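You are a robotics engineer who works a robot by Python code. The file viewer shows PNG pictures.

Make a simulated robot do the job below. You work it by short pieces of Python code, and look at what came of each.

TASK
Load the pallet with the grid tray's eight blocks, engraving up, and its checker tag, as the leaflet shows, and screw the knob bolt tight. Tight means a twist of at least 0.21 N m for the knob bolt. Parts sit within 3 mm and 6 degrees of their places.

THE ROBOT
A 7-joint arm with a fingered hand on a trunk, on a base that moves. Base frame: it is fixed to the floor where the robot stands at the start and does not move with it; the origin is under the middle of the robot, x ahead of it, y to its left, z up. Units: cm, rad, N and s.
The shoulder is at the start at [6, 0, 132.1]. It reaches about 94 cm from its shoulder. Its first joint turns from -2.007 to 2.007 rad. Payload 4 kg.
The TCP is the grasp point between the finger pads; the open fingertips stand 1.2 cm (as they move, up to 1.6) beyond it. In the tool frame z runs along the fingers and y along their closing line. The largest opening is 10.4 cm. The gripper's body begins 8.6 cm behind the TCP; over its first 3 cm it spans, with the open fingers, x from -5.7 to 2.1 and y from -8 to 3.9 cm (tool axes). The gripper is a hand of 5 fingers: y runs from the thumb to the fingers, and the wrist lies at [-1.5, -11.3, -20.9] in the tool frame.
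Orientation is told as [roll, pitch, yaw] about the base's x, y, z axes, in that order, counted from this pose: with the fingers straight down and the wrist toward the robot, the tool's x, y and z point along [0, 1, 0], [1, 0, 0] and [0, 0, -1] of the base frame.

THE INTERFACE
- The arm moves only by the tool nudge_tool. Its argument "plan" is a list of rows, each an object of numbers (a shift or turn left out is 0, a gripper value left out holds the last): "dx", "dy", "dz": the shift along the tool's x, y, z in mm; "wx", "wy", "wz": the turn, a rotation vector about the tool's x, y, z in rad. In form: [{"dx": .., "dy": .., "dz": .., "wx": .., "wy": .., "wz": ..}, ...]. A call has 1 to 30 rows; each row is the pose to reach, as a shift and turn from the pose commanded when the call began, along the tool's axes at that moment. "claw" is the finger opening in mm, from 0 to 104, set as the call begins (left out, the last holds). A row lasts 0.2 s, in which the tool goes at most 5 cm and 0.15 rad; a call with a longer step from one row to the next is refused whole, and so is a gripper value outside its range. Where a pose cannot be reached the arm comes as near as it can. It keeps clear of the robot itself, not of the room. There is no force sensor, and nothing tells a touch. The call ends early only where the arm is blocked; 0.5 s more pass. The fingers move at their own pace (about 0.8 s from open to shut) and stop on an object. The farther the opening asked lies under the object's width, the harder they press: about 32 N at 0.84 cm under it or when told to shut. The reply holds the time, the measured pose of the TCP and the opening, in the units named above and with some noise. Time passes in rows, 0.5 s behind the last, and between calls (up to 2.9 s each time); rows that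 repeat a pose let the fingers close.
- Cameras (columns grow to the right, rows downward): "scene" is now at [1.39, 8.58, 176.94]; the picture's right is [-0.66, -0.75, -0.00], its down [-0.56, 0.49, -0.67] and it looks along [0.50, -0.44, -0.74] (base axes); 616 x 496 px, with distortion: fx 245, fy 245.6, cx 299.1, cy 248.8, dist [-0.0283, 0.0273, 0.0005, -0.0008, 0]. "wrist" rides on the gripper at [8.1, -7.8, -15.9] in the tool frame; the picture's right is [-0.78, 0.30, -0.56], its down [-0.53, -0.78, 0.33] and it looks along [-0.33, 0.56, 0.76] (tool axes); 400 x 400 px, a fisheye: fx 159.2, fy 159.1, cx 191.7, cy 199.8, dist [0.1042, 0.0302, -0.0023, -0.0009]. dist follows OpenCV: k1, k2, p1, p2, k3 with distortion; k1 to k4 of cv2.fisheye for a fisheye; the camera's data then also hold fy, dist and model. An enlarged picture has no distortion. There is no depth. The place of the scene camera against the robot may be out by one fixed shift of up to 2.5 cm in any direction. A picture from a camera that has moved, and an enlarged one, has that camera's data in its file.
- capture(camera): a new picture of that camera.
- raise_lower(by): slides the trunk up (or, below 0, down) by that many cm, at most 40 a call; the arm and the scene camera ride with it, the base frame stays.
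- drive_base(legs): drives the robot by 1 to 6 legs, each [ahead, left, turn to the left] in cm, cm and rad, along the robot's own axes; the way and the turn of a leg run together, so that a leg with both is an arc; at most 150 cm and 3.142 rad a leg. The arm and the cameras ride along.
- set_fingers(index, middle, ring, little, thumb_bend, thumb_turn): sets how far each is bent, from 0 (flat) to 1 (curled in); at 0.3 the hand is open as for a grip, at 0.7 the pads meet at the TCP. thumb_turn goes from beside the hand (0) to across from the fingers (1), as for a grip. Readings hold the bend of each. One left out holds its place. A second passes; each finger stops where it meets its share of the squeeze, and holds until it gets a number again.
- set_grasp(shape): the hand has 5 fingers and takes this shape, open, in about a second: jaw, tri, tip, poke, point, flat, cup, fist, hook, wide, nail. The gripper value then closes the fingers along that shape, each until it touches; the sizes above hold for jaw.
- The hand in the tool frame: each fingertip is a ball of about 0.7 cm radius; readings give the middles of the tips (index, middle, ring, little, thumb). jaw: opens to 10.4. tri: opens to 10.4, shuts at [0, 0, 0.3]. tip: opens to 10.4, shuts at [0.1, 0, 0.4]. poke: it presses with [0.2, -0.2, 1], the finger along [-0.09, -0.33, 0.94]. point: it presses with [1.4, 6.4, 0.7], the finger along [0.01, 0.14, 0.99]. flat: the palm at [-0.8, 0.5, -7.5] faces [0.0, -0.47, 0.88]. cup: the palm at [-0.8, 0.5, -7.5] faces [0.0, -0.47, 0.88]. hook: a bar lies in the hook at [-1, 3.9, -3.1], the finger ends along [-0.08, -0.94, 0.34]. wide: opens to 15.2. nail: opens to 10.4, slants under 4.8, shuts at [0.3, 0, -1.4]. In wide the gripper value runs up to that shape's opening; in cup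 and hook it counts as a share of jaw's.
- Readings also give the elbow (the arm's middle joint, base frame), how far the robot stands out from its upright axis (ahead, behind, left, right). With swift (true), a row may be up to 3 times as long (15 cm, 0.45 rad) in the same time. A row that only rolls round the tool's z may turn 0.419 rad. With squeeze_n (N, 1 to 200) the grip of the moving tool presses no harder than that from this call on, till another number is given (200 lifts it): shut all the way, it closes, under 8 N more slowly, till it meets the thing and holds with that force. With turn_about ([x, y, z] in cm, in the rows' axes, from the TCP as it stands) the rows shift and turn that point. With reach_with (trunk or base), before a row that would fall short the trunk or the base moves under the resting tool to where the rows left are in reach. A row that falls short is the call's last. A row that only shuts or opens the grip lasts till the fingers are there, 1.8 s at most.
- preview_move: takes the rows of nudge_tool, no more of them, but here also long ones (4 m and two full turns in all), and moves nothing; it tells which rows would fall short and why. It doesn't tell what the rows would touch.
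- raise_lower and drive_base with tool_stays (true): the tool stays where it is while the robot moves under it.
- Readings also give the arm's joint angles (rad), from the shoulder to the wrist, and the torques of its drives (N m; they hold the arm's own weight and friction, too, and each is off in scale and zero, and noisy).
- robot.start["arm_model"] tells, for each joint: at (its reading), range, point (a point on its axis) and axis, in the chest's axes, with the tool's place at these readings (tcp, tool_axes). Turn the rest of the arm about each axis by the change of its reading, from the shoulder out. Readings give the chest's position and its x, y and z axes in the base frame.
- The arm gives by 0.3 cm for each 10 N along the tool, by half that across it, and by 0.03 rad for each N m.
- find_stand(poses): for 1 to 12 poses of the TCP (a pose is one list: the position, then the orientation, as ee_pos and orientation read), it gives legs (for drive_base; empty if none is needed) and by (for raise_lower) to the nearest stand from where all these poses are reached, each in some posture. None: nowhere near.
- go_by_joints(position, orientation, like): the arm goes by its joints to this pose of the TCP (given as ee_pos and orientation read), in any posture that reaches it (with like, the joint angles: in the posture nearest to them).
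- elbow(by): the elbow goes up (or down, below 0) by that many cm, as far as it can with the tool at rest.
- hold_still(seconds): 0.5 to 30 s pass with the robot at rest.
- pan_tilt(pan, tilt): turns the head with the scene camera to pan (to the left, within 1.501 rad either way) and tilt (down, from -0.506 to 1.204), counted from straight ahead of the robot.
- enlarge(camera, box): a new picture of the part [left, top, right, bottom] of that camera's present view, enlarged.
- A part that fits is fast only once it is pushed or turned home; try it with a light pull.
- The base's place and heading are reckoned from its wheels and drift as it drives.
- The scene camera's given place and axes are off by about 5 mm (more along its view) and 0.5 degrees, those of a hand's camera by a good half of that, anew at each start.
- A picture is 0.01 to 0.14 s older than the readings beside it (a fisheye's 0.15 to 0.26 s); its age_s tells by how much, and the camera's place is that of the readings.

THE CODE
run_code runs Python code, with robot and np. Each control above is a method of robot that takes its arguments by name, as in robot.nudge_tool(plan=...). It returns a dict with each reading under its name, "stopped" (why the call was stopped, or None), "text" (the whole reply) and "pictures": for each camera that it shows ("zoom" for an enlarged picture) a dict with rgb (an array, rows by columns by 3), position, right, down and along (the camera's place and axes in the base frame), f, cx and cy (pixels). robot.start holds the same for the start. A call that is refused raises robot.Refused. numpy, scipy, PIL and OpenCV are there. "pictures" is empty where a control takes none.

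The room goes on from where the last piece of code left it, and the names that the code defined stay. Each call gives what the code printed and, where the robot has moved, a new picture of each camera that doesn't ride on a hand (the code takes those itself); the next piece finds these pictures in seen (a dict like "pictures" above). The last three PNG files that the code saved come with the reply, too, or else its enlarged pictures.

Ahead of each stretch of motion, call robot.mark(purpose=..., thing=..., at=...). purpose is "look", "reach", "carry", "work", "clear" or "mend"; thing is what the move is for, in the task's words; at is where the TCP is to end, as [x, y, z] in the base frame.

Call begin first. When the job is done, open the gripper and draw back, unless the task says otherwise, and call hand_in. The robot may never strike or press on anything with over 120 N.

Request:
begin()

```text
The code runs in /workdir/runs/start0.
time: 0.0
ee_pos: [27.58, -49.09, 118.63]
orientation: [0.003, 0.0, 0.001]
width: 10.36
shape: jaw
bend: [0.3, 0.3, 0.3, 0.3, 0.3, 0.97]
fingertips: [[0.57, 5.81, 0.22], [-1.09, 5.84, 0.41], [-2.81, 5.91, 0.06], [-4.24, 5.85, -1.86], [-0.02, -5.94, 0.13]]
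joint angles: [1.484, 0.698, 0.166, 1.468, 0.661, 0.949, -1.749]
joint torques: [-0.69, -17.25, 0.67, -8.22, 0.29, 0.32, 0.05]
elbow: [7.94, -22.0, 158.88]
trunk travel left (down, up): [-90.1, 8.9]
robot x, y, heading: [-0.03, 0.01, -0.002]
stands out: [35.2, 27.6, 27.6, 55.6]
chest position: [0.07, -0.22, 132.31]
chest axes: [[1.0, 0.0, -0.0004], [0.0, 1.0, 0.0012], [0.0004, -0.0012, 1.0]]
head pan, tilt: [-0.726, 0.838]
at 0 s; pictures: scene
```

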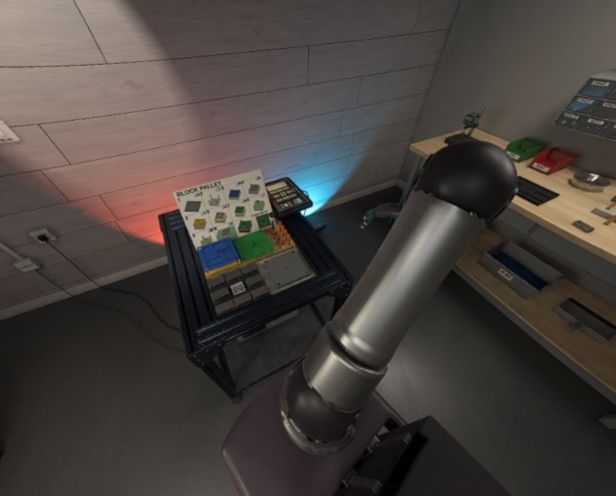

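```python
print(robot.start.keys())
print(robot.start['arm_model'])
p=robot.start['pictures']['scene']
print({k:v for k,v in p.items() if k!='rgb'})
from PIL import Image
r=robot.enlarge(camera='scene',box=[165,160,285,260])
z=r['pictures']['zoom'];print({k:v for k,v in z.items() if k!='rgb'}, z['rgb'].shape)
Image.fromarray(z['rgb']).save('a.png')
r=robot.enlarge(camera='scene',box=[190,210,330,330])
z=r['pictures']['zoom'];Image.fromarray(z['rgb']).save('b.png')
r=robot.capture(camera='wrist')
z=r['pictures']['wrist'];Image.fromarray(z['rgb']).save('c.png');print({k:v for k,v in z.items() if k!='rgb'})
```

```text
dict_keys(['stopped', 'text', 'time', 'ee_pos', 'orientation', 'width', 'shape', 'bend', 'fingertips', 'joint angles', 'joint torques', 'elbow', 'trunk travel left (down, up)', 'robot x, y, heading', 'stands out', 'chest position', 'chest axes', 'head pan, tilt', 'pictures', 'arm_model'])
{'at': [1.48283, 0.69831, 0.16633, 1.46695, 0.66148, 0.94928, -1.74795], 'range': [[-1.95477, 1.95477], [-0.31416, 2.70526], [-2.56563, 2.56563], [0.03491, 2.6529], [-2.86234, 2.86234], [-2.00713, 2.00713], [-3.00197, 3.00197]], 'point': [[5.96, 0.14, -9.99], [5.95, 0.15, 0.01], [6.54, -6.56, 8.06], [7.92, -22.23, 26.85], [10.57, -31.2, 20.68], [16.19, -50.26, 7.59], [20.4, -50.27, 2.0]], 'axis': [[0.0004, -0.0012, -1.0], [0.9961, 0.0879, 0.0003], [0.0562, -0.6396, 0.7666], [0.9712, 0.2131, 0.1066], [0.2361, -0.8009, -0.5503], [0.7859, -0.1756, 0.5928], [0.6021, -0.0009, -0.7984]], 'slides': [False, False, False, False, False, False, False], 'tcp': [27.54, -48.79, -13.33], 'tool_axes': [[0.0, 1.0, -0.0011], [1.0, 0.0, 0.0003], [0.0003, -0.0011, -1.0]]}
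{'position': array([  1.39,   8.58, 176.94]), 'right': array([-6.633e-01, -7.483e-01, -6.000e-04]), 'down': array([-0.556 ,  0.4934, -0.6689]), 'along': array([ 0.5009, -0.4434, -0.7433]), 'f': 245.0, 'cx': 299.1, 'cy': 248.8, 'fy': 245.6, 'dist': array([-0.0283,  0.0273,  0.0005, -0.0008,  0.    ]), 'model': 'radial', 'age_s': 0.097}
{'position': array([  1.39,   8.58, 176.94]), 'right': array([-6.633e-01, -7.483e-01, -6.000e-04]), 'down': array([-0.556 ,  0.4934, -0.6689]), 'along': array([ 0.5009, -0.4434, -0.7433]), 'f': 1221.1, 'cx': 679.3, 'cy': 444.6, 'age_s': 0.097} (500, 616, 3)
{'position': array([ 19.78, -41.  , 134.75]), 'right': array([ 0.2954, -0.7771,  0.5558]), 'down': array([-0.777 , -0.5339, -0.3334]), 'along': array([ 0.5558, -0.3335, -0.7616]), 'f': 159.2, 'cx': 191.7, 'cy': 199.8, 'fy': 159.1, 'dist': array([ 0.1042,  0.0302, -0.0023, -0.0009]), 'model': 'fisheye', 'age_s': 0.227}
at 0 s; pictures: a.png, b.png, c.png
```

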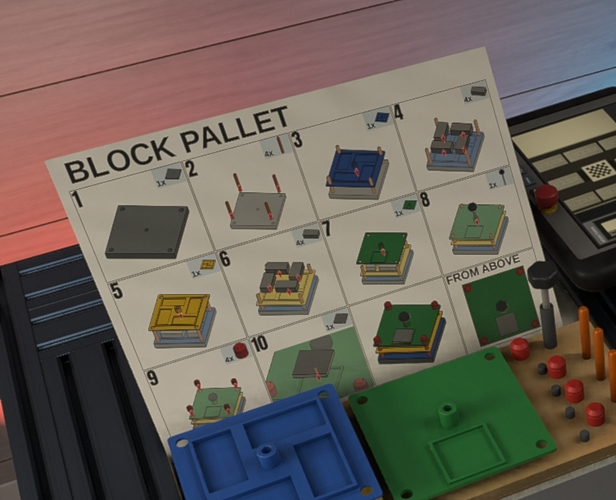

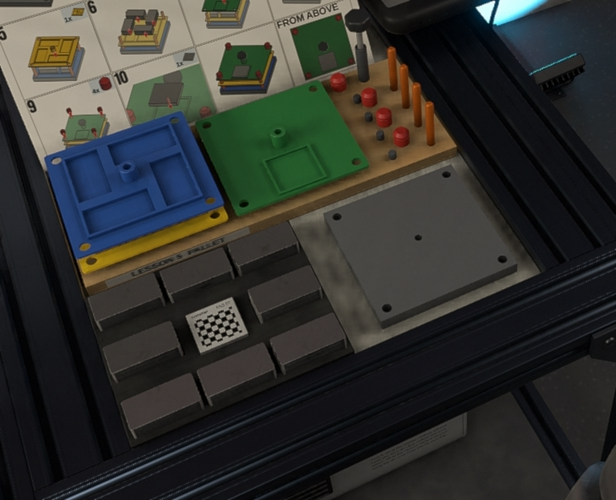

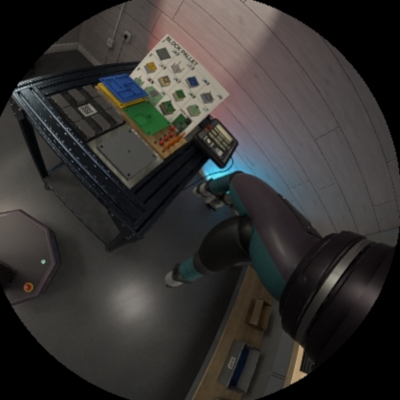

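```python
def zoom(box,name,cam='scene',scale=1):
    r=robot.enlarge(camera=cam,box=list(box))
    z=r['pictures']['zoom']
    im=Image.fromarray(z['rgb'])
    if scale!=1: im=im.resize((int(im.width*scale),int(im.height*scale)),Image.LANCZOS)
    im.save(name)
    return z
z=zoom([175,180,230,230],'a.png',scale=1.6)
z=zoom([215,170,275,220],'b.png',scale=1.6)
z=zoom([215,200,275,250],'c.png',scale=1.6)
```

```text
at 0 s; pictures: a.png, b.png, c.png
```

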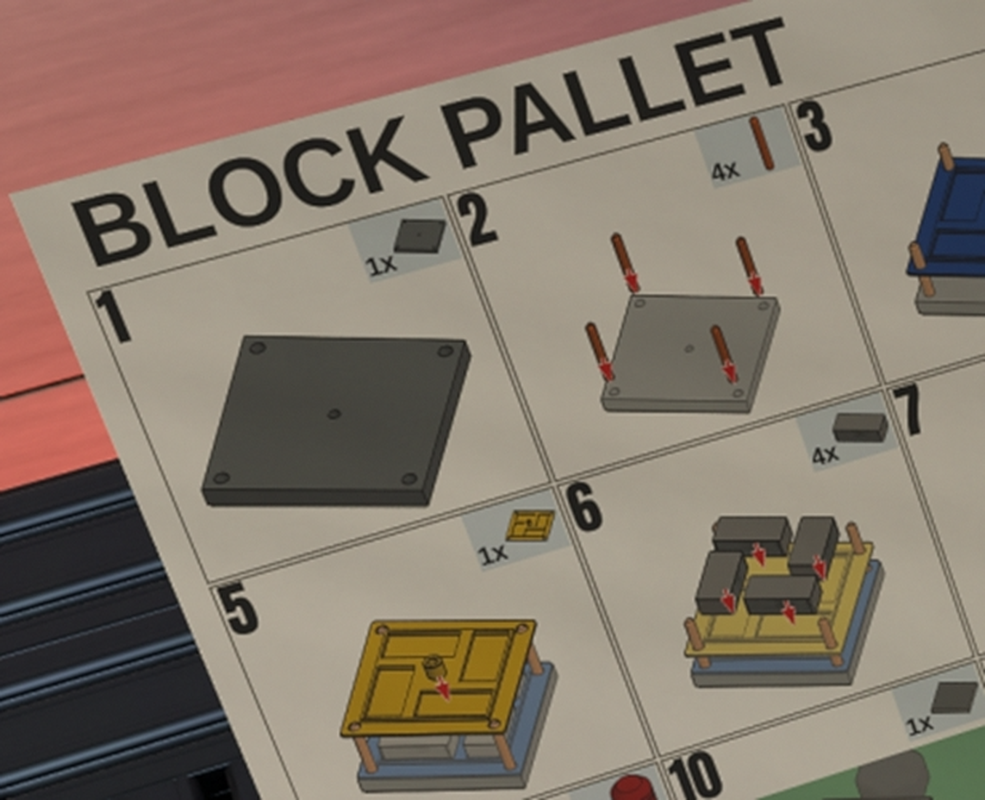

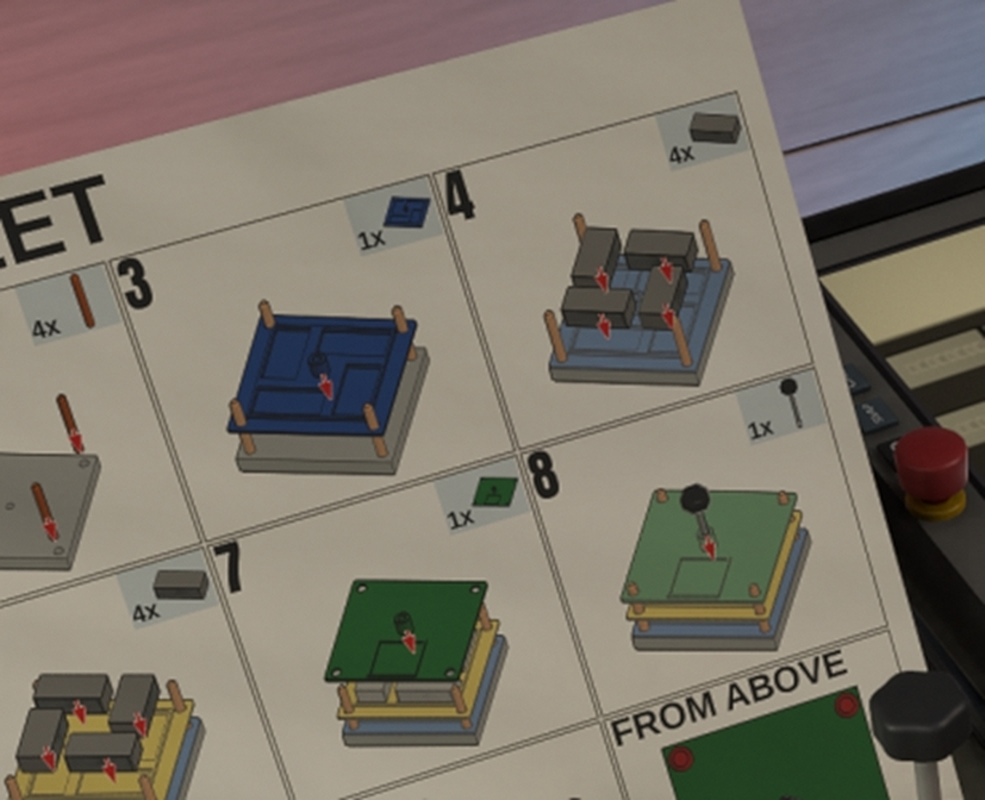

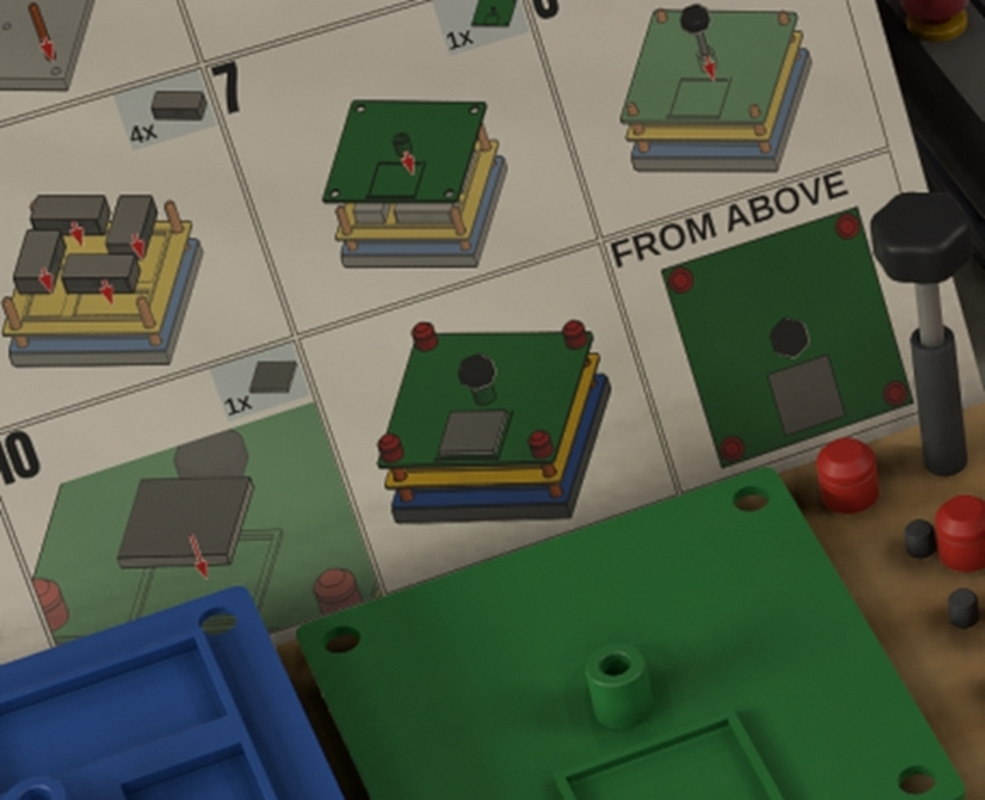

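```python
z=zoom([255,208,305,258],'a.png',scale=1.6)
z=zoom([195,228,255,285],'b.png',scale=1.6)
z=zoom([203,255,278,320],'c.png',scale=1.6)
```

```text
at 0 s; pictures: a.png, b.png, c.png
```

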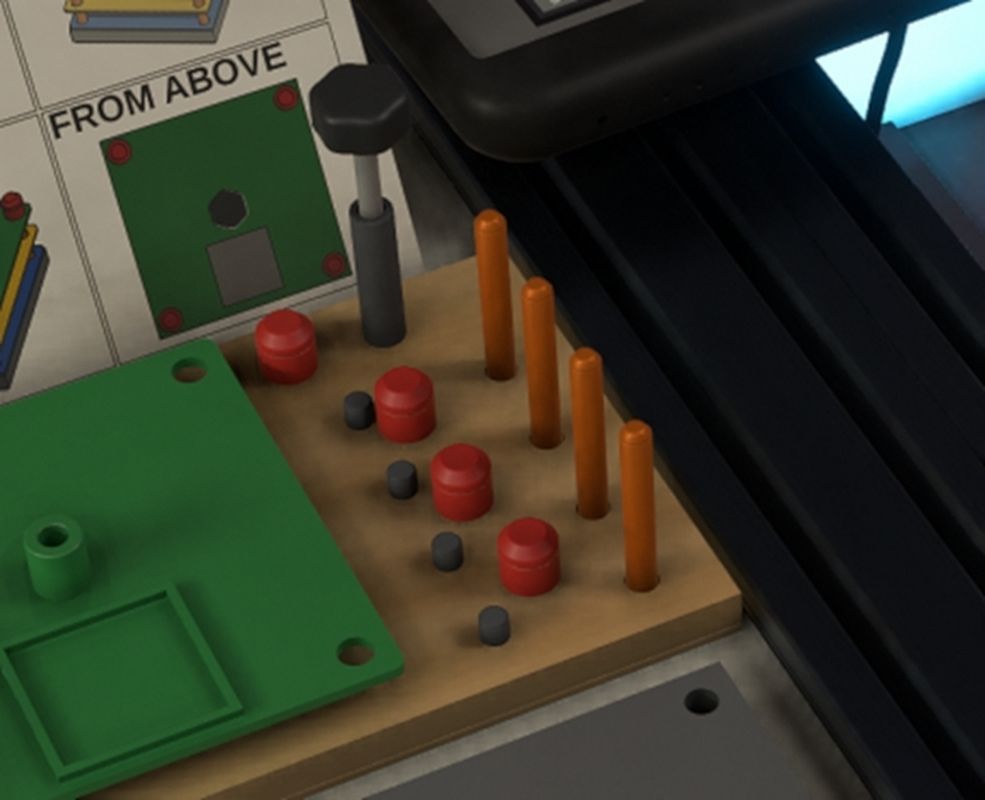

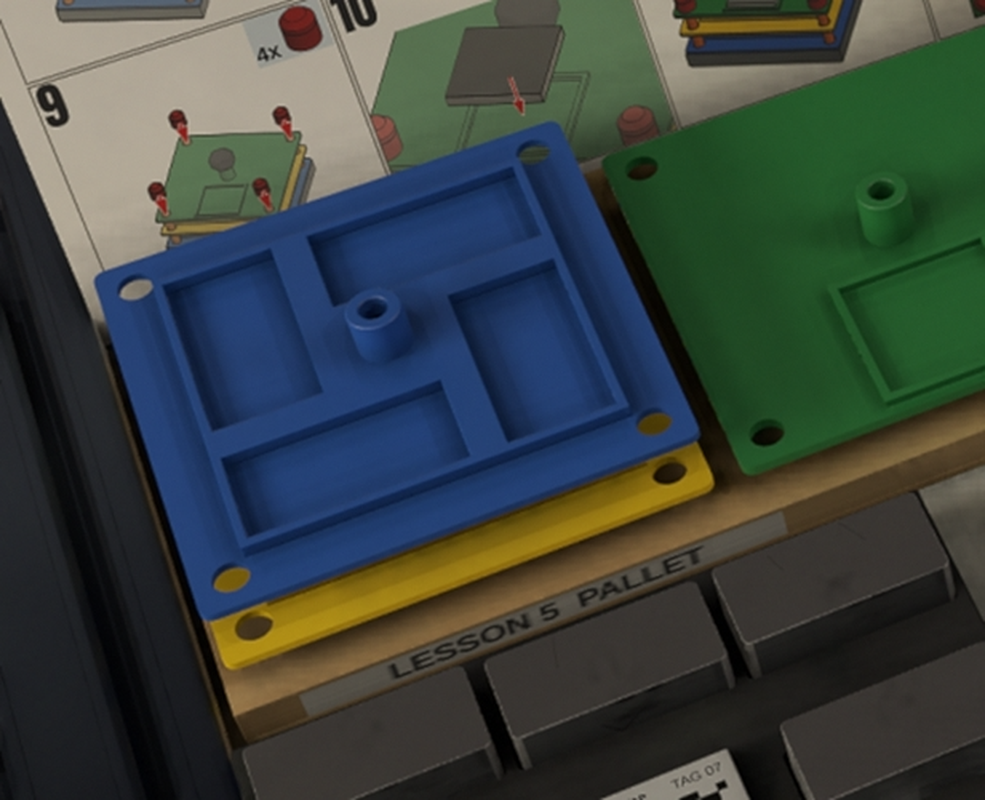

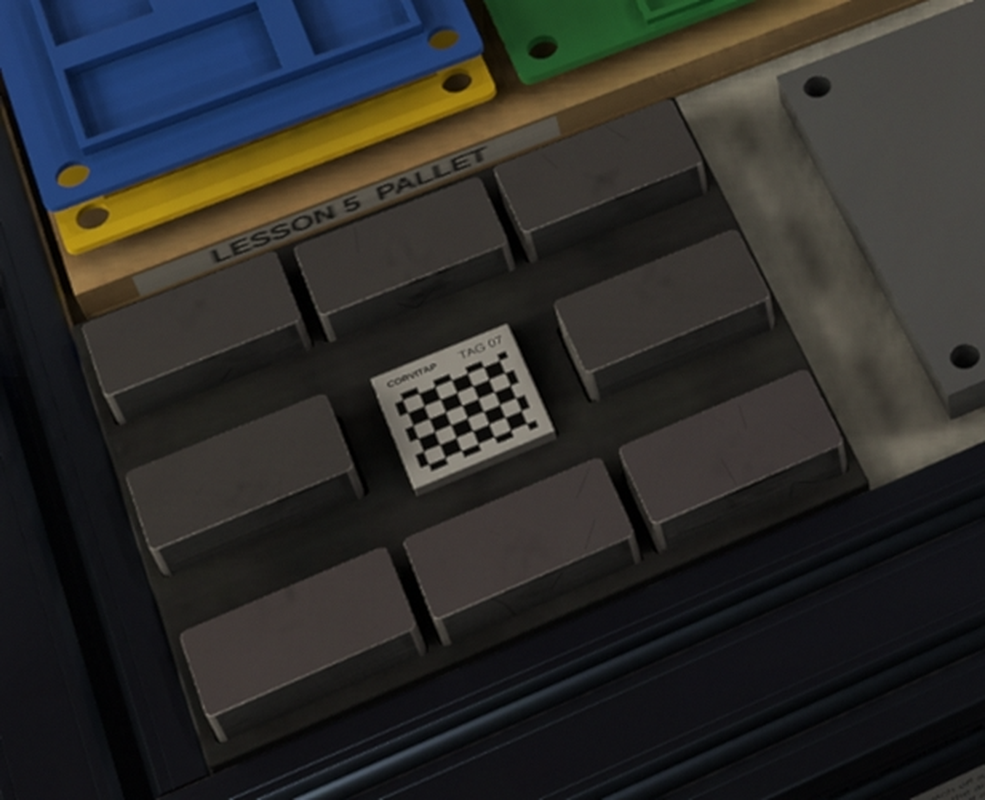

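```python
import cv2, json
def ray(z,u,v):
    R=np.array([z['right'],z['down'],z['along']],float)
    fx=z['f']; fy=z.get('fy',fx)
    pt=np.array([[[u,v]]],float)
    K=np.array([[fx,0,z['cx']],[0,fy,z['cy']],[0,0,1]],float)
    if z.get('model')=='fisheye':
        n=cv2.fisheye.undistortPoints(pt,K,np.array(z['dist'],float))[0,0]
    elif z.get('model')=='radial':
        n=cv2.undistortPoints(pt,K,np.array(z['dist'],float))[0,0]
    else: n=np.array([(u-z['cx'])/fx,(v-z['cy'])/fy])
    d=R.T@np.array([n[0],n[1],1.0]); return np.array(z['position'],float),d/np.linalg.norm(d)
def onz(z,u,v,h):
    o,d=ray(z,u,v); return o+d*(h-o[2])/d[2]
def tri(*rays):
    A=np.zeros((3,3));b=np.zeros(3)
    for o,d in rays:
        M=np.eye(3)-np.outer(d,d);A+=M;b+=M@o
    p=np.linalg.solve(A,b)
    return p,[float(np.linalg.norm(np.cross(p-o,d))) for o,d in rays]
def proj(z,P):
    P=np.atleast_2d(np.array(P,float))
    R=np.array([z['right'],z['down'],z['along']],float)
    c=(P-np.array(z['position']))@R.T
    fx=z['f']; fy=z.get('fy',fx)
    K=np.array([[fx,0,z['cx']],[0,fy,z['cy']],[0,0,1]],float)
    if z.get('model')=='fisheye':
        return cv2.fisheye.projectPoints(c[None],np.zeros(3),np.zeros(3),K,np.array(z['dist'],float))[0][0]
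    if z.get('model')=='radial':
        return cv2.projectPoints(c,np.zeros(3),np.zeros(3),K,np.array(z['dist'],float))[0][:,0]
    return np.c_[fx*c[:,0]/c[:,2]+z['cx'],fy*c[:,1]/c[:,2]+z['cy']]
zs=zoom([200,218,320,318],'a.png',scale=2)
zw=zoom([50,65,200,195],'b.png',cam='wrist',scale=2)
print(zs['rgb'].shape,zw['rgb'].shape,{k:v for k,v in zw.items() if k!='rgb'})
```

```text
(500, 616, 3) (400, 400, 3) {'position': array([ 19.78, -41.  , 134.75]), 'right': array([ 0.2954, -0.7771,  0.5558]), 'down': array([-0.777 , -0.5339, -0.3334]), 'along': array([ 0.5558, -0.3335, -0.7616]), 'f': 291.3, 'cx': 381.9, 'cy': 385.9, 'age_s': 0.227}
at 0 s; pictures: a.png, b.png
```

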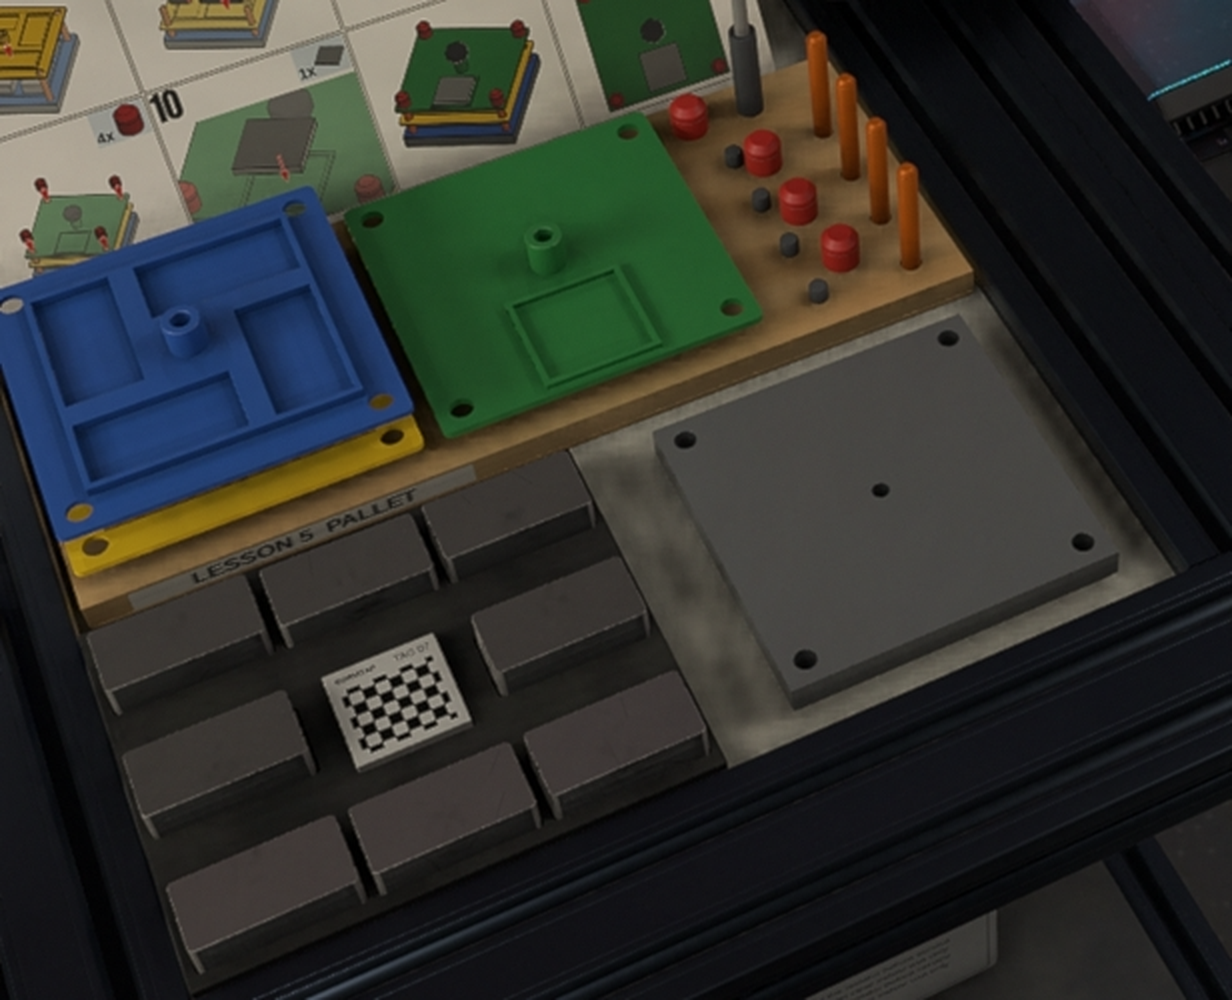

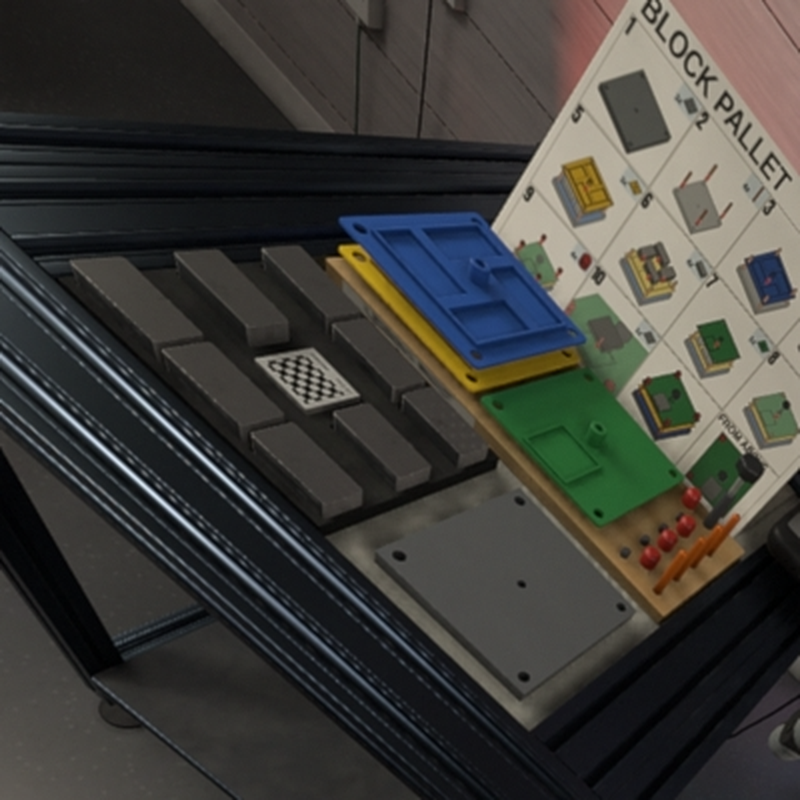

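```python
def s2(u): return (u+0.5)/2-0.5
pairs={'baseFL':((805,659),(399,555)),'baseFR':((1083,541),(523,677)),'baseBR':((948,338),(622,607)),'baseBL':((684,440),(521,501)),'baseC':((880,490),(521,583)),
'gFL':((461,409),(498,403)),'gFR':((731,307),(598,513)),'gBR':((627,132),(674,474)),'ghub':((543,235),(600,425)),'bhub':((180,319),(482,263)),'bFR':((380,401),(477,355)),'bFL':((79,512),(360,226)),
'tagc':((396,702),(307,379)),'rod1':((907,167),(684,553)),'rod4':((816,36),(735,517)),'cap1':((840,234),(652,551))}
for k,(a,b) in pairs.items():
    p,e=tri(ray(zs,s2(a[0]),s2(a[1])),ray(zw,s2(b[0]),s2(b[1])))
    print(k,p.round(2),np.round(e,2))
```

```text
baseFL [ 51.52 -24.24  88.  ] [0.35 0.35]
baseFR [ 47.93 -37.28  88.43] [0.38 0.38]
baseBR [ 61.24 -40.66  88.14] [0.45 0.45]
baseBL [ 64.9  -27.59  87.73] [0.43 0.43]
baseC [ 56.3  -32.38  88.19] [0.4 0.4]
gFL [ 72.48 -20.45  88.87] [0.42 0.42]
gFR [ 69.08 -33.62  88.9 ] [0.54 0.54]
gBR [ 82.64 -37.07  88.54] [0.58 0.58]
ghub [ 77.34 -28.67  91.01] [0.45 0.45]
bhub [ 81.92 -12.29  93.21] [0.48 0.48]
bFR [ 73.57 -17.23  90.97] [0.46 0.46]
bFL [76.78 -3.99 91.15] [0.4 0.4]
tagc [61.65 -9.92 87.41] [0.45 0.45]
rod1 [ 66.47 -42.67  94.28] [0.59 0.59]
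rod4 [ 76.7  -45.19  94.05] [0.76 0.76]
cap1 [ 68.59 -40.02  89.87] [0.57 0.57]
at 0 s; pictures: none, as the robot has not moved
```

```python
import time
z1=zoom([150,200,370,400],'a.png',scale=1.6)
z2=zoom([150,150,280,300],'b.png',cam='wrist',scale=2)
z3=zoom([0,40,240,270],'c.png',cam='wrist',scale=2)
print({k:v for k,v in z1.items() if k!='rgb'},z1['rgb'].shape)
```

```text
{'position': array([  1.39,   8.58, 176.94]), 'right': array([-6.633e-01, -7.483e-01, -6.000e-04]), 'down': array([-0.556 ,  0.4934, -0.6689]), 'along': array([ 0.5009, -0.4434, -0.7433]), 'f': 610.5, 'cx': 405.7, 'cy': 122.0, 'age_s': 0.097} (500, 616, 3)
at 0 s; pictures: a.png, b.png, c.png
```

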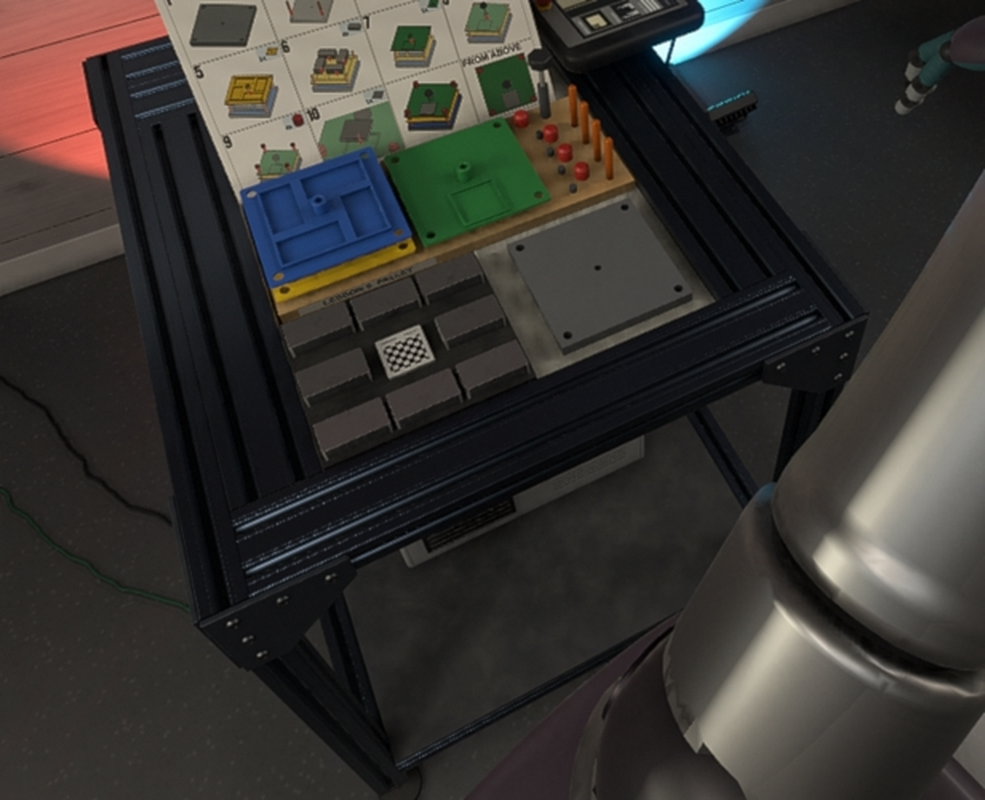

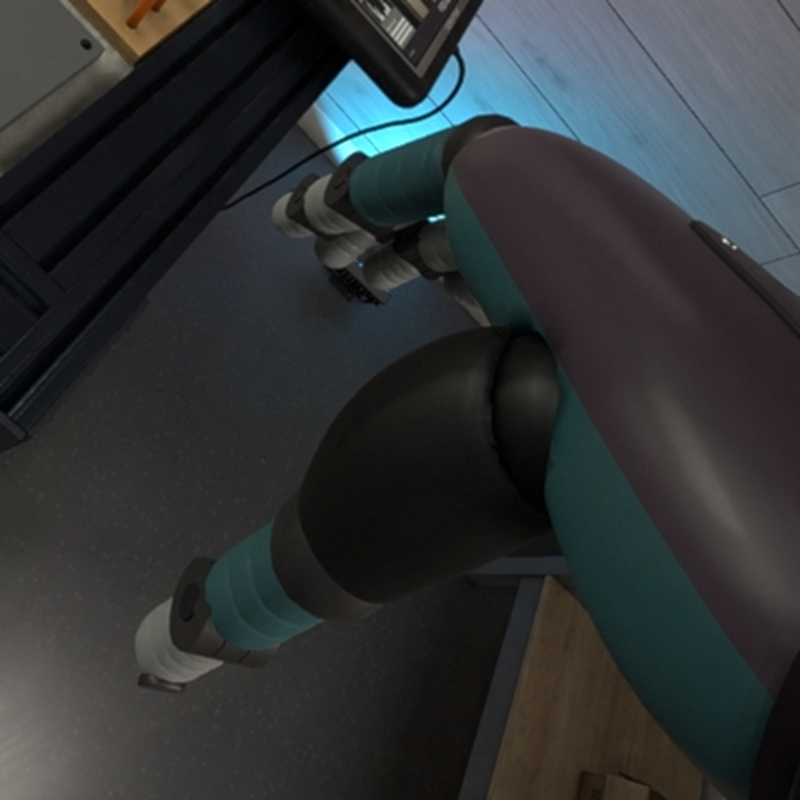

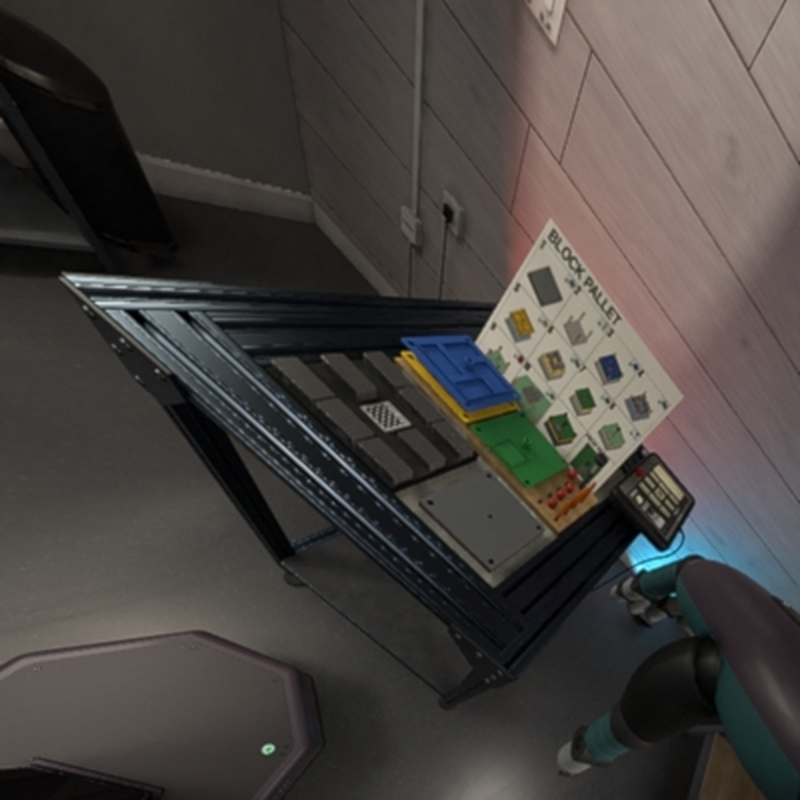

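```python
from scipy.spatial.transform import Rotation as Rot
from scipy.optimize import least_squares
sc=lambda u,s:(u+0.5)/s-0.5
for k,(a,b) in {'FL':((196,624),(61,274)),'FR':((867,316),(513,673))}.items():
    print(k,tri(ray(z1,sc(a[0],1.6),sc(a[1],1.6)),ray(z3,sc(b[0],2),sc(b[1],2))))
print('footL',onz(z3,sc(293,2),sc(580,2),0),'footR',onz(z3,sc(447,2),sc(704,2),0))
print('leaflet top',tri(ray(robot.start['pictures']['scene'],173.5,191.5),ray(z3,sc(551,2),sc(218,2))),tri(ray(robot.start['pictures']['scene'],260,169),ray(z3,sc(683,2),sc(398,2))))
AM=robot.start['arm_model']
Q0=np.array(AM['at']);PT=np.array(AM['point']);AX=np.array(AM['axis']);AX/=np.linalg.norm(AX,axis=1)[:,None]
RNG=np.array(AM['range'])
def fk(q,all=False):
    R=np.eye(3);t=np.zeros(3);pts=[]
    for i in range(7):
        pts.append(R@PT[i]+t)
        Ri=Rot.from_rotvec(AX[i]*(q[i]-Q0[i])).as_matrix()
        t=t+R@(PT[i]-Ri@PT[i]);R=R@Ri
    p=R@np.array(AM['tcp'])+t; Rt=R@np.array(AM['tool_axes']).T
    return (p,Rt,np.array(pts)) if all else (p,Rt)
R0=np.array([[0,1,0],[1,0,0],[0,0,-1.]])
def o2R(o): return Rot.from_euler('xyz',o).as_matrix()@R0
def R2o(R): return Rot.from_matrix(R@R0.T).as_euler('xyz')
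def ik(p,R,q0,w=0.01):
    def f(q):
        pp,RR=fk(q)
        return np.r_[pp-p,20*Rot.from_matrix(RR@R.T).as_rotvec(),w*(q-q0)]
    s=least_squares(f,np.clip(q0,RNG[:,0]+1e-3,RNG[:,1]-1e-3),bounds=(RNG[:,0],RNG[:,1]))
    return s.x,np.linalg.norm(s.fun[:6])
print(fk(np.array(robot.start['joint angles']),True))
print(fk(np.zeros(7),True))
```

```text
FL (array([50.23938963, 19.07096753, 86.64794254]), [0.3184793577199042, 0.3184793577199304])
FR (array([ 31.8641879 , -49.67969696,  89.32864455]), [0.2781019065209752, 0.27810190652097944])
footL [50.26939104 17.34209234  0.        ] footR [ 33.96225123 -49.22101397   0.        ]
leaflet top (array([107.88783116, -10.09895237, 112.06034084]), [0.7557245842061963, 0.7557245842061808]) (array([ 98.58991655, -50.78171628, 111.46435183]), [0.8040264344143645, 0.8040264344143878])
(array([ 27.45143991, -48.79139048, -13.35575298]), array([[ 3.73268613e-04,  9.99999829e-01, -5.41007907e-04],
       [ 9.99999594e-01, -3.74340252e-04, -1.37178407e-03],
       [-1.37198606e-03, -5.40494537e-04, -9.99999563e-01]]), array([[ 5.96000000e+00,  1.40000000e-01, -9.99000000e+00],
       [ 5.94999766e+00,  1.50007021e-01,  9.99999064e-03],
       [ 6.53191816e+00, -6.55819608e+00,  8.06208541e+00],
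       [ 7.89305198e+00, -2.22240058e+01,  2.68569549e+01],
       [ 1.05287859e+01, -3.11931921e+01,  2.06796656e+01],
       [ 1.61184830e+01, -5.02514620e+01,  7.57418063e+00],
       [ 2.03237755e+01, -5.02645522e+01,  1.98064471e+00]]))
(array([ 9.45067911,  1.76369213, 93.54649631]), array([[-5.72296874e-08, -7.98734615e-01,  6.01683922e-01],
       [ 9.99999818e-01,  7.54570042e-04,  1.00222514e-03],
       [-1.25472302e-03,  6.01683085e-01,  7.98734470e-01]]), array([[ 5.96000000e+00,  1.40000000e-01, -9.99000000e+00],
       [ 5.95746515e+00,  1.45847498e-01,  1.00079691e-02],
       [ 5.94986068e+00,  1.58674126e-01,  1.05064111e+01],
       [ 5.93882718e+00,  1.91600199e-01,  3.50118430e+01],
       [ 5.94119670e+00,  2.09280934e-01,  4.62168411e+01],
       [ 5.93192412e+00,  2.41207432e-01,  7.00121136e+01],
       [ 5.92585905e+00,  2.46080095e-01,  7.70101304e+01]]))
at 0 s; pictures: none, as the robot has not moved
```

```python
p0=robot.start['pictures']['scene']
print('bench edge',onz(p0,410,147,88),onz(p0,616,265,88))
S0={'zs':zs,'z1':z1,'zw':zw}
robot.mark(purpose='reach',thing='rods for the pallet',at=[21.2,-64.3,108.6])
r=robot.drive_base(legs=[[7.9,-9.1,-0.25]]);print(r['text'])
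r=robot.raise_lower(by=-10)
r=robot.pan_tilt(pan=-0.15,tilt=0.9);print(r['text'])
```

```text
bench edge [  83.90767999 -181.45683525   88.        ] [ -40.89590016 -145.07433012   88.        ]
time: 1.7
ee_pos: [21.28, -64.26, 118.64]
orientation: [0.003, 0.002, -0.248]
width: 10.36
shape: jaw
bend: [0.3, 0.3, 0.3, 0.3, 0.3, 0.97]
fingertips: [[0.57, 5.81, 0.22], [-1.09, 5.84, 0.41], [-2.81, 5.91, 0.06], [-4.24, 5.85, -1.86], [-0.02, -5.94, 0.13]]
joint angles: [1.482, 0.7, 0.166, 1.466, 0.66, 0.951, -1.745]
joint torques: [-0.69, -17.79, 0.51, -8.03, 0.27, 0.32, 0.08]
elbow: [8.9, -33.66, 158.75]
trunk travel left (down, up): [-90.1, 8.9]
robot x, y, heading: [6.77, -9.37, -0.246]
stands out: [35.3, 27.6, 27.6, 55.7]
chest position: [6.75, -10.11, 131.99]
chest axes: [[0.9694, -0.2454, -0.0006], [0.2454, 0.9694, 0.0016], [0.0002, -0.0017, 1.0]]
head pan, tilt: [-0.726, 0.838]
time: 4.8
ee_pos: [21.5, -64.23, 108.55]
orientation: [0.001, 0.001, -0.248]
width: 10.36
shape: jaw
bend: [0.3, 0.3, 0.3, 0.3, 0.3, 0.97]
fingertips: [[0.57, 5.81, 0.22], [-1.09, 5.84, 0.41], [-2.81, 5.91, 0.06], [-4.24, 5.85, -1.86], [-0.02, -5.94, 0.13]]
joint angles: [1.482, 0.7, 0.166, 1.466, 0.661, 0.949, -1.747]
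joint torques: [-0.61, -17.13, 0.95, -7.86, 0.28, 0.29, 0.04]
elbow: [8.75, -33.65, 149.06]
trunk travel left (down, up): [-80.1, 18.9]
robot x, y, heading: [6.79, -9.39, -0.246]
stands out: [35.2, 27.6, 27.6, 55.6]
chest position: [6.7, -10.11, 122.28]
chest axes: [[0.9694, -0.2455, -0.0004], [0.2455, 0.9694, 0.0011], [0.0001, -0.0012, 1.0]]
head pan, tilt: [-0.15, 0.899]
at 5 s; pictures: scene
```

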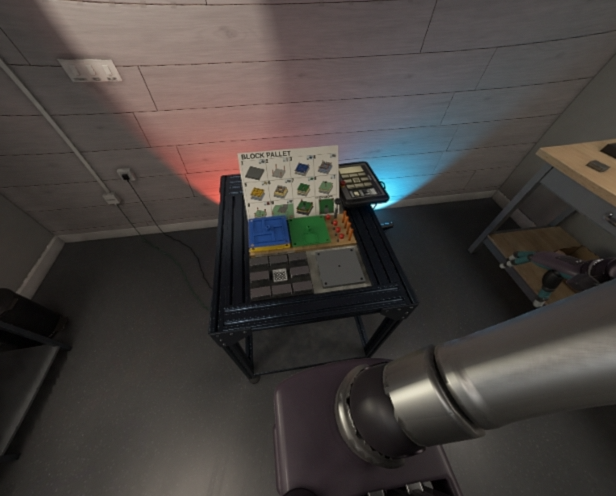

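```python
def meta(z): return {k:(np.round(v,4) if k!='model' else v) for k,v in z.items() if k!='rgb'}
print(meta(seen['scene']))
za=zoom([243,240,323,305],'a.png',scale=2);print(meta(za))
zb=zoom([295,200,385,295],'b.png',scale=2);print(meta(zb))
zc=zoom([240,195,335,260],'c.png',scale=2);print(meta(zc))
za2=robot.enlarge(camera='scene',box=[243,240,323,305])['pictures']['zoom']
print(np.std(za2['rgb'].astype(float)-za['rgb']),meta(za2))
```

```text
{'position': array([ 13.25,   2.59, 166.4 ]), 'right': array([-0.387 , -0.9221, -0.0011]), 'down': array([-0.7218,  0.3037, -0.6219]), 'along': array([ 0.5737, -0.2399, -0.7831]), 'f': np.float64(245.0), 'cx': np.float64(299.1), 'cy': np.float64(248.8), 'fy': np.float64(245.6), 'dist': array([-0.0283,  0.0273,  0.0005, -0.0008,  0.    ]), 'model': 'radial', 'age_s': np.float64(0.098)}
{'position': array([ 13.25,   2.59, 166.4 ]), 'right': array([-0.387 , -0.9221, -0.0011]), 'down': array([-0.7218,  0.3037, -0.6219]), 'along': array([ 0.5737, -0.2399, -0.7831]), 'f': np.float64(1883.1), 'cx': np.float64(432.0), 'cy': np.float64(68.1), 'age_s': np.float64(0.098)}
{'position': array([ 13.25,   2.59, 166.4 ]), 'right': array([-0.387 , -0.9221, -0.0011]), 'down': array([-0.7218,  0.3037, -0.6219]), 'along': array([ 0.5737, -0.2399, -0.7831]), 'f': np.float64(1288.7), 'cx': np.float64(91.8), 'cy': np.float64(257.2), 'age_s': np.float64(0.098)}
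{'position': array([ 13.25,   2.59, 166.4 ]), 'right': array([-0.387 , -0.9221, -0.0011]), 'down': array([-0.7218,  0.3037, -0.6219]), 'along': array([ 0.5737, -0.2399, -0.7831]), 'f': np.float64(1584.8), 'cx': np.float64(382.9), 'cy': np.float64(387.9), 'age_s': np.float64(0.098)}
1.0808483635131971 {'position': array([ 13.25,   2.59, 166.4 ]), 'right': array([-0.387 , -0.9221, -0.0011]), 'down': array([-0.7218,  0.3037, -0.6219]), 'along': array([ 0.5737, -0.2399, -0.7831]), 'f': np.float64(1883.1), 'cx': np.float64(432.0), 'cy': np.float64(68.1), 'age_s': np.float64(0.098)}
at 5 s; pictures: a.png, b.png, c.png
```

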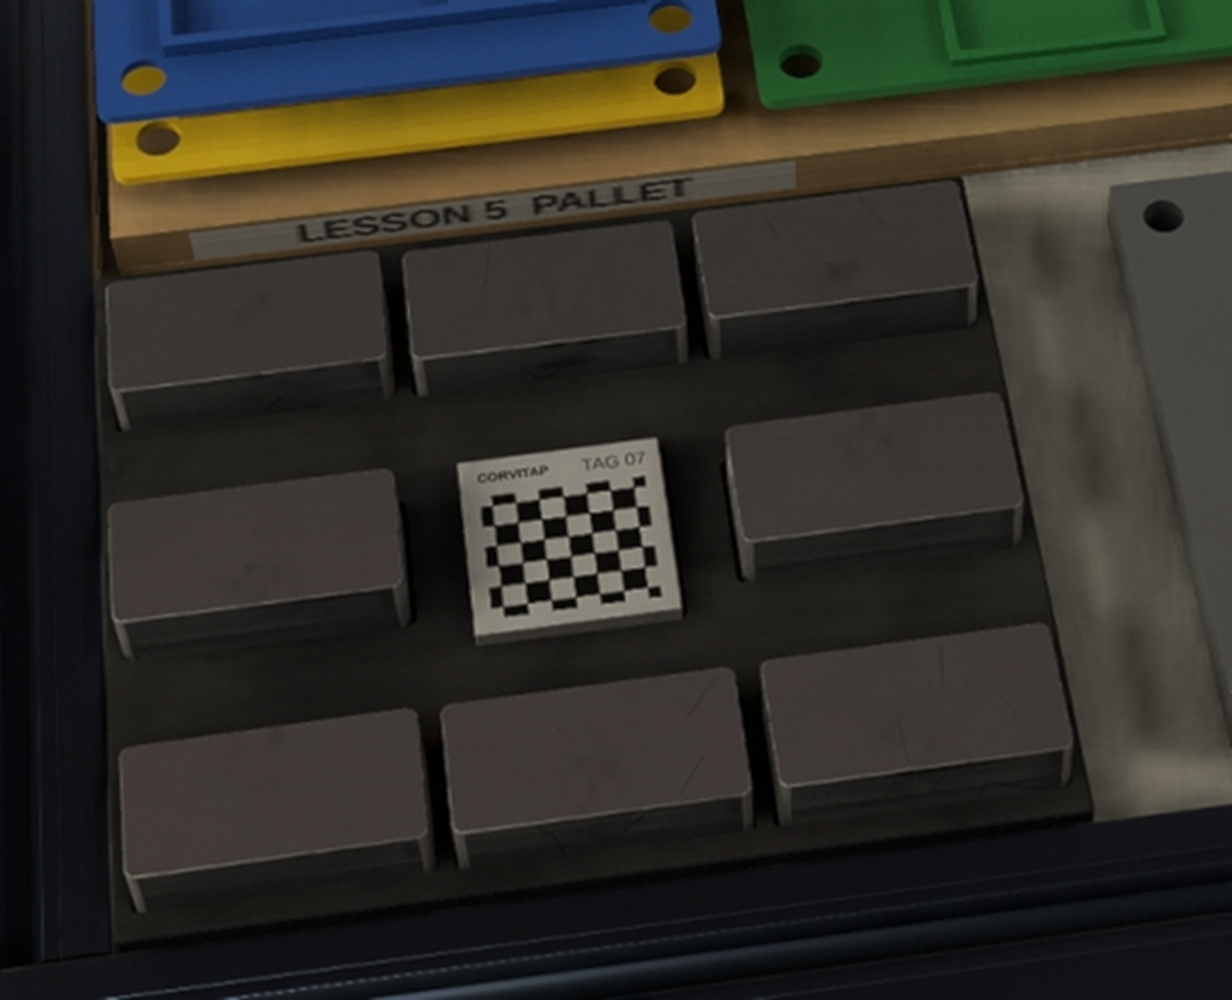

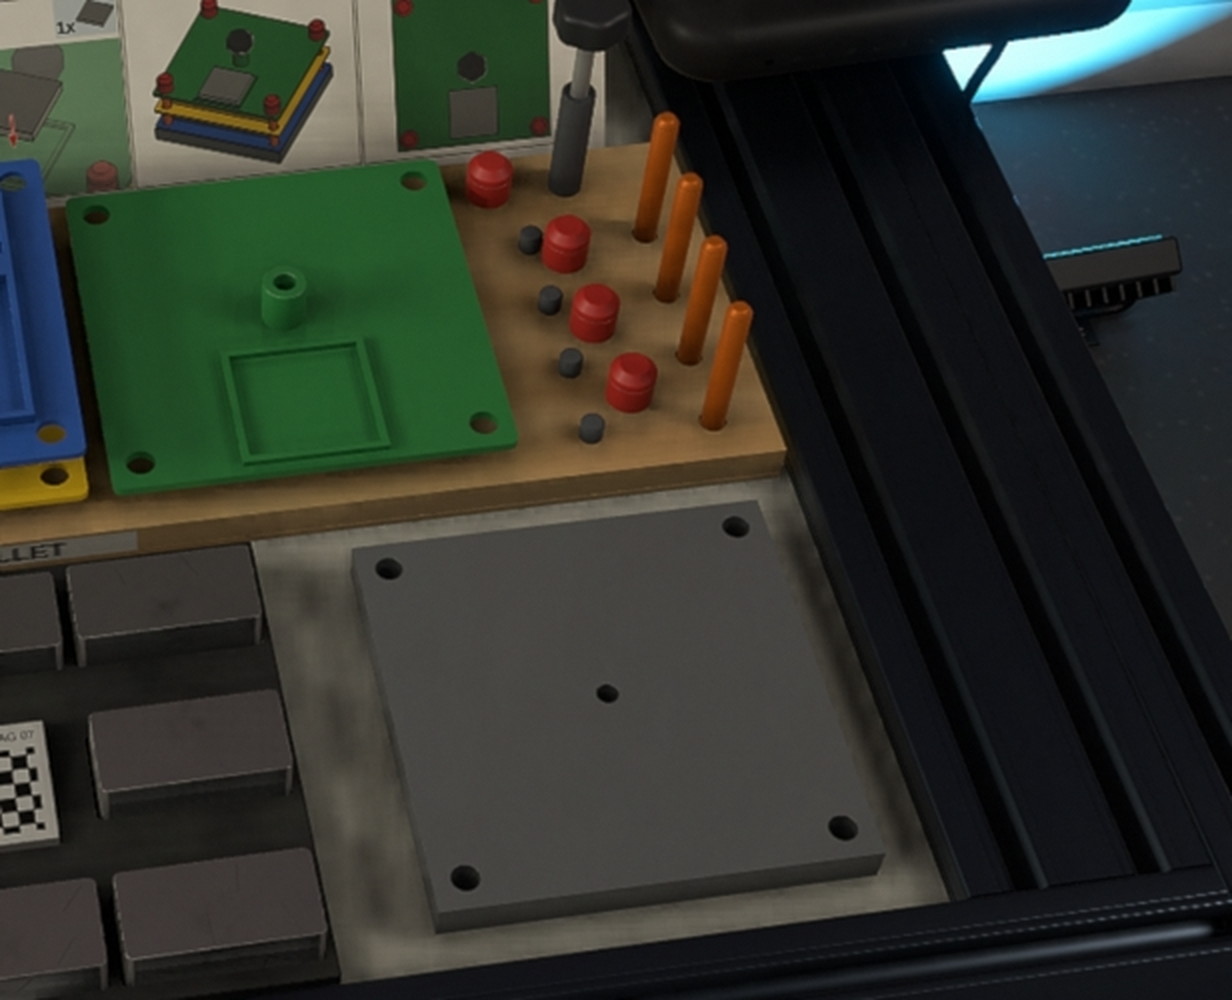

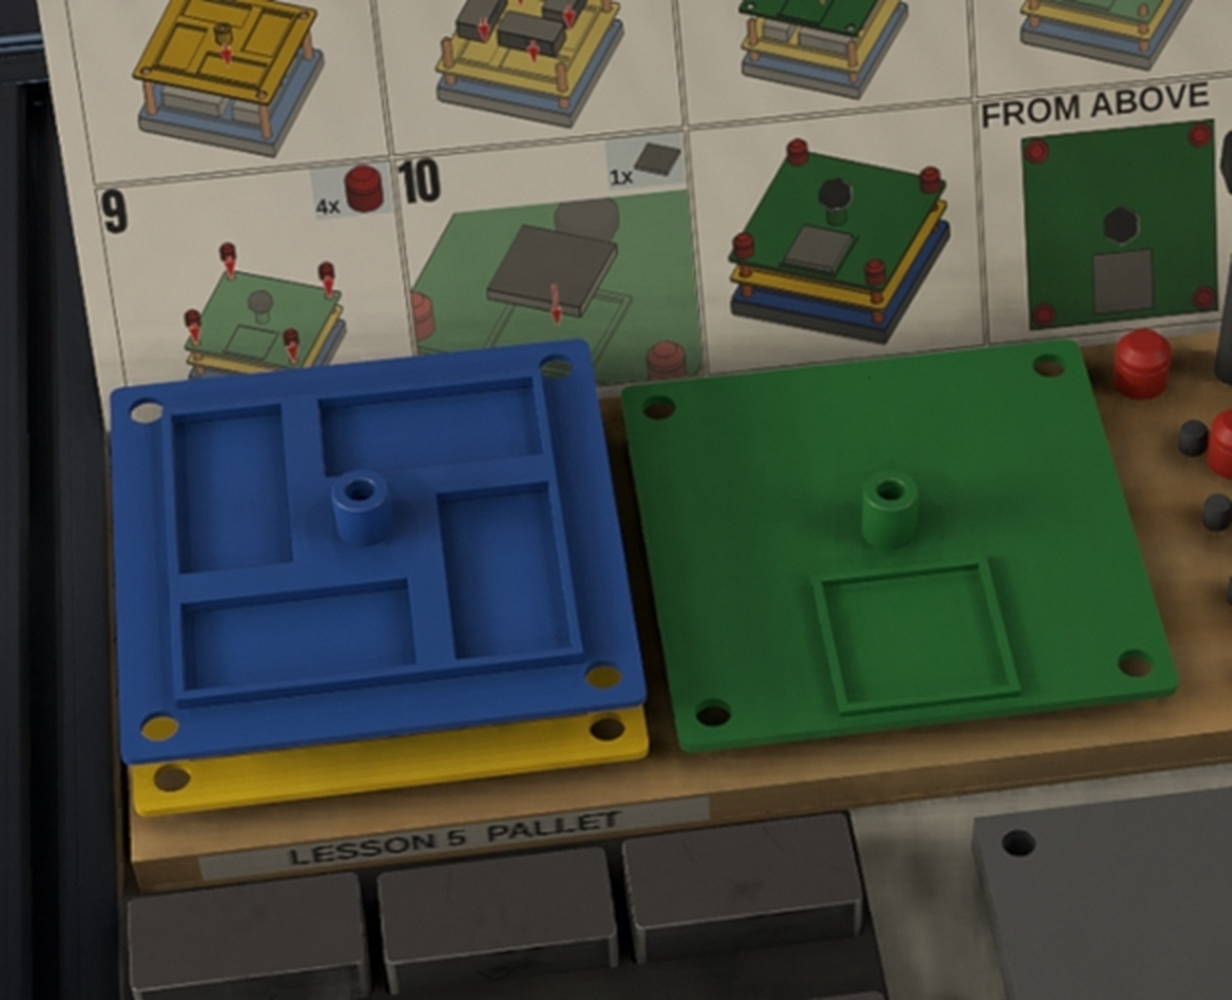

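```python
def zavg(box,cam='scene',n=3):
    acc=None
    for i in range(n):
        z=robot.enlarge(camera=cam,box=[float(b) for b in box])['pictures']['zoom']
        acc=z['rgb'].astype(np.float32) if acc is None else acc+z['rgb']
    z=dict(z);z['rgb']=acc/n
    return z
def save(a,name,scale=1,gain=1,lo=0,gamma=1):
    a=np.clip((np.asarray(a,np.float32)-lo)*gain,0,255)
    if gamma!=1:a=255*(a/255)**gamma
    if scale!=1:a=cv2.resize(a,None,fx=scale,fy=scale,interpolation=cv2.INTER_CUBIC)
    Image.fromarray(np.clip(a,0,255).astype(np.uint8)).save(name)
t=time.time();zz=zavg([246,248,316,302],n=8);print(time.time()-t)
save(zz['rgb'],'a.png',2,gain=5,lo=30)
zl=zavg([236,143,342,222],n=3);save(zl['rgb'],'b.png',2.2,gain=1.3)
```

```text
3.7338051795959473
at 5 s; pictures: a.png, b.png
```

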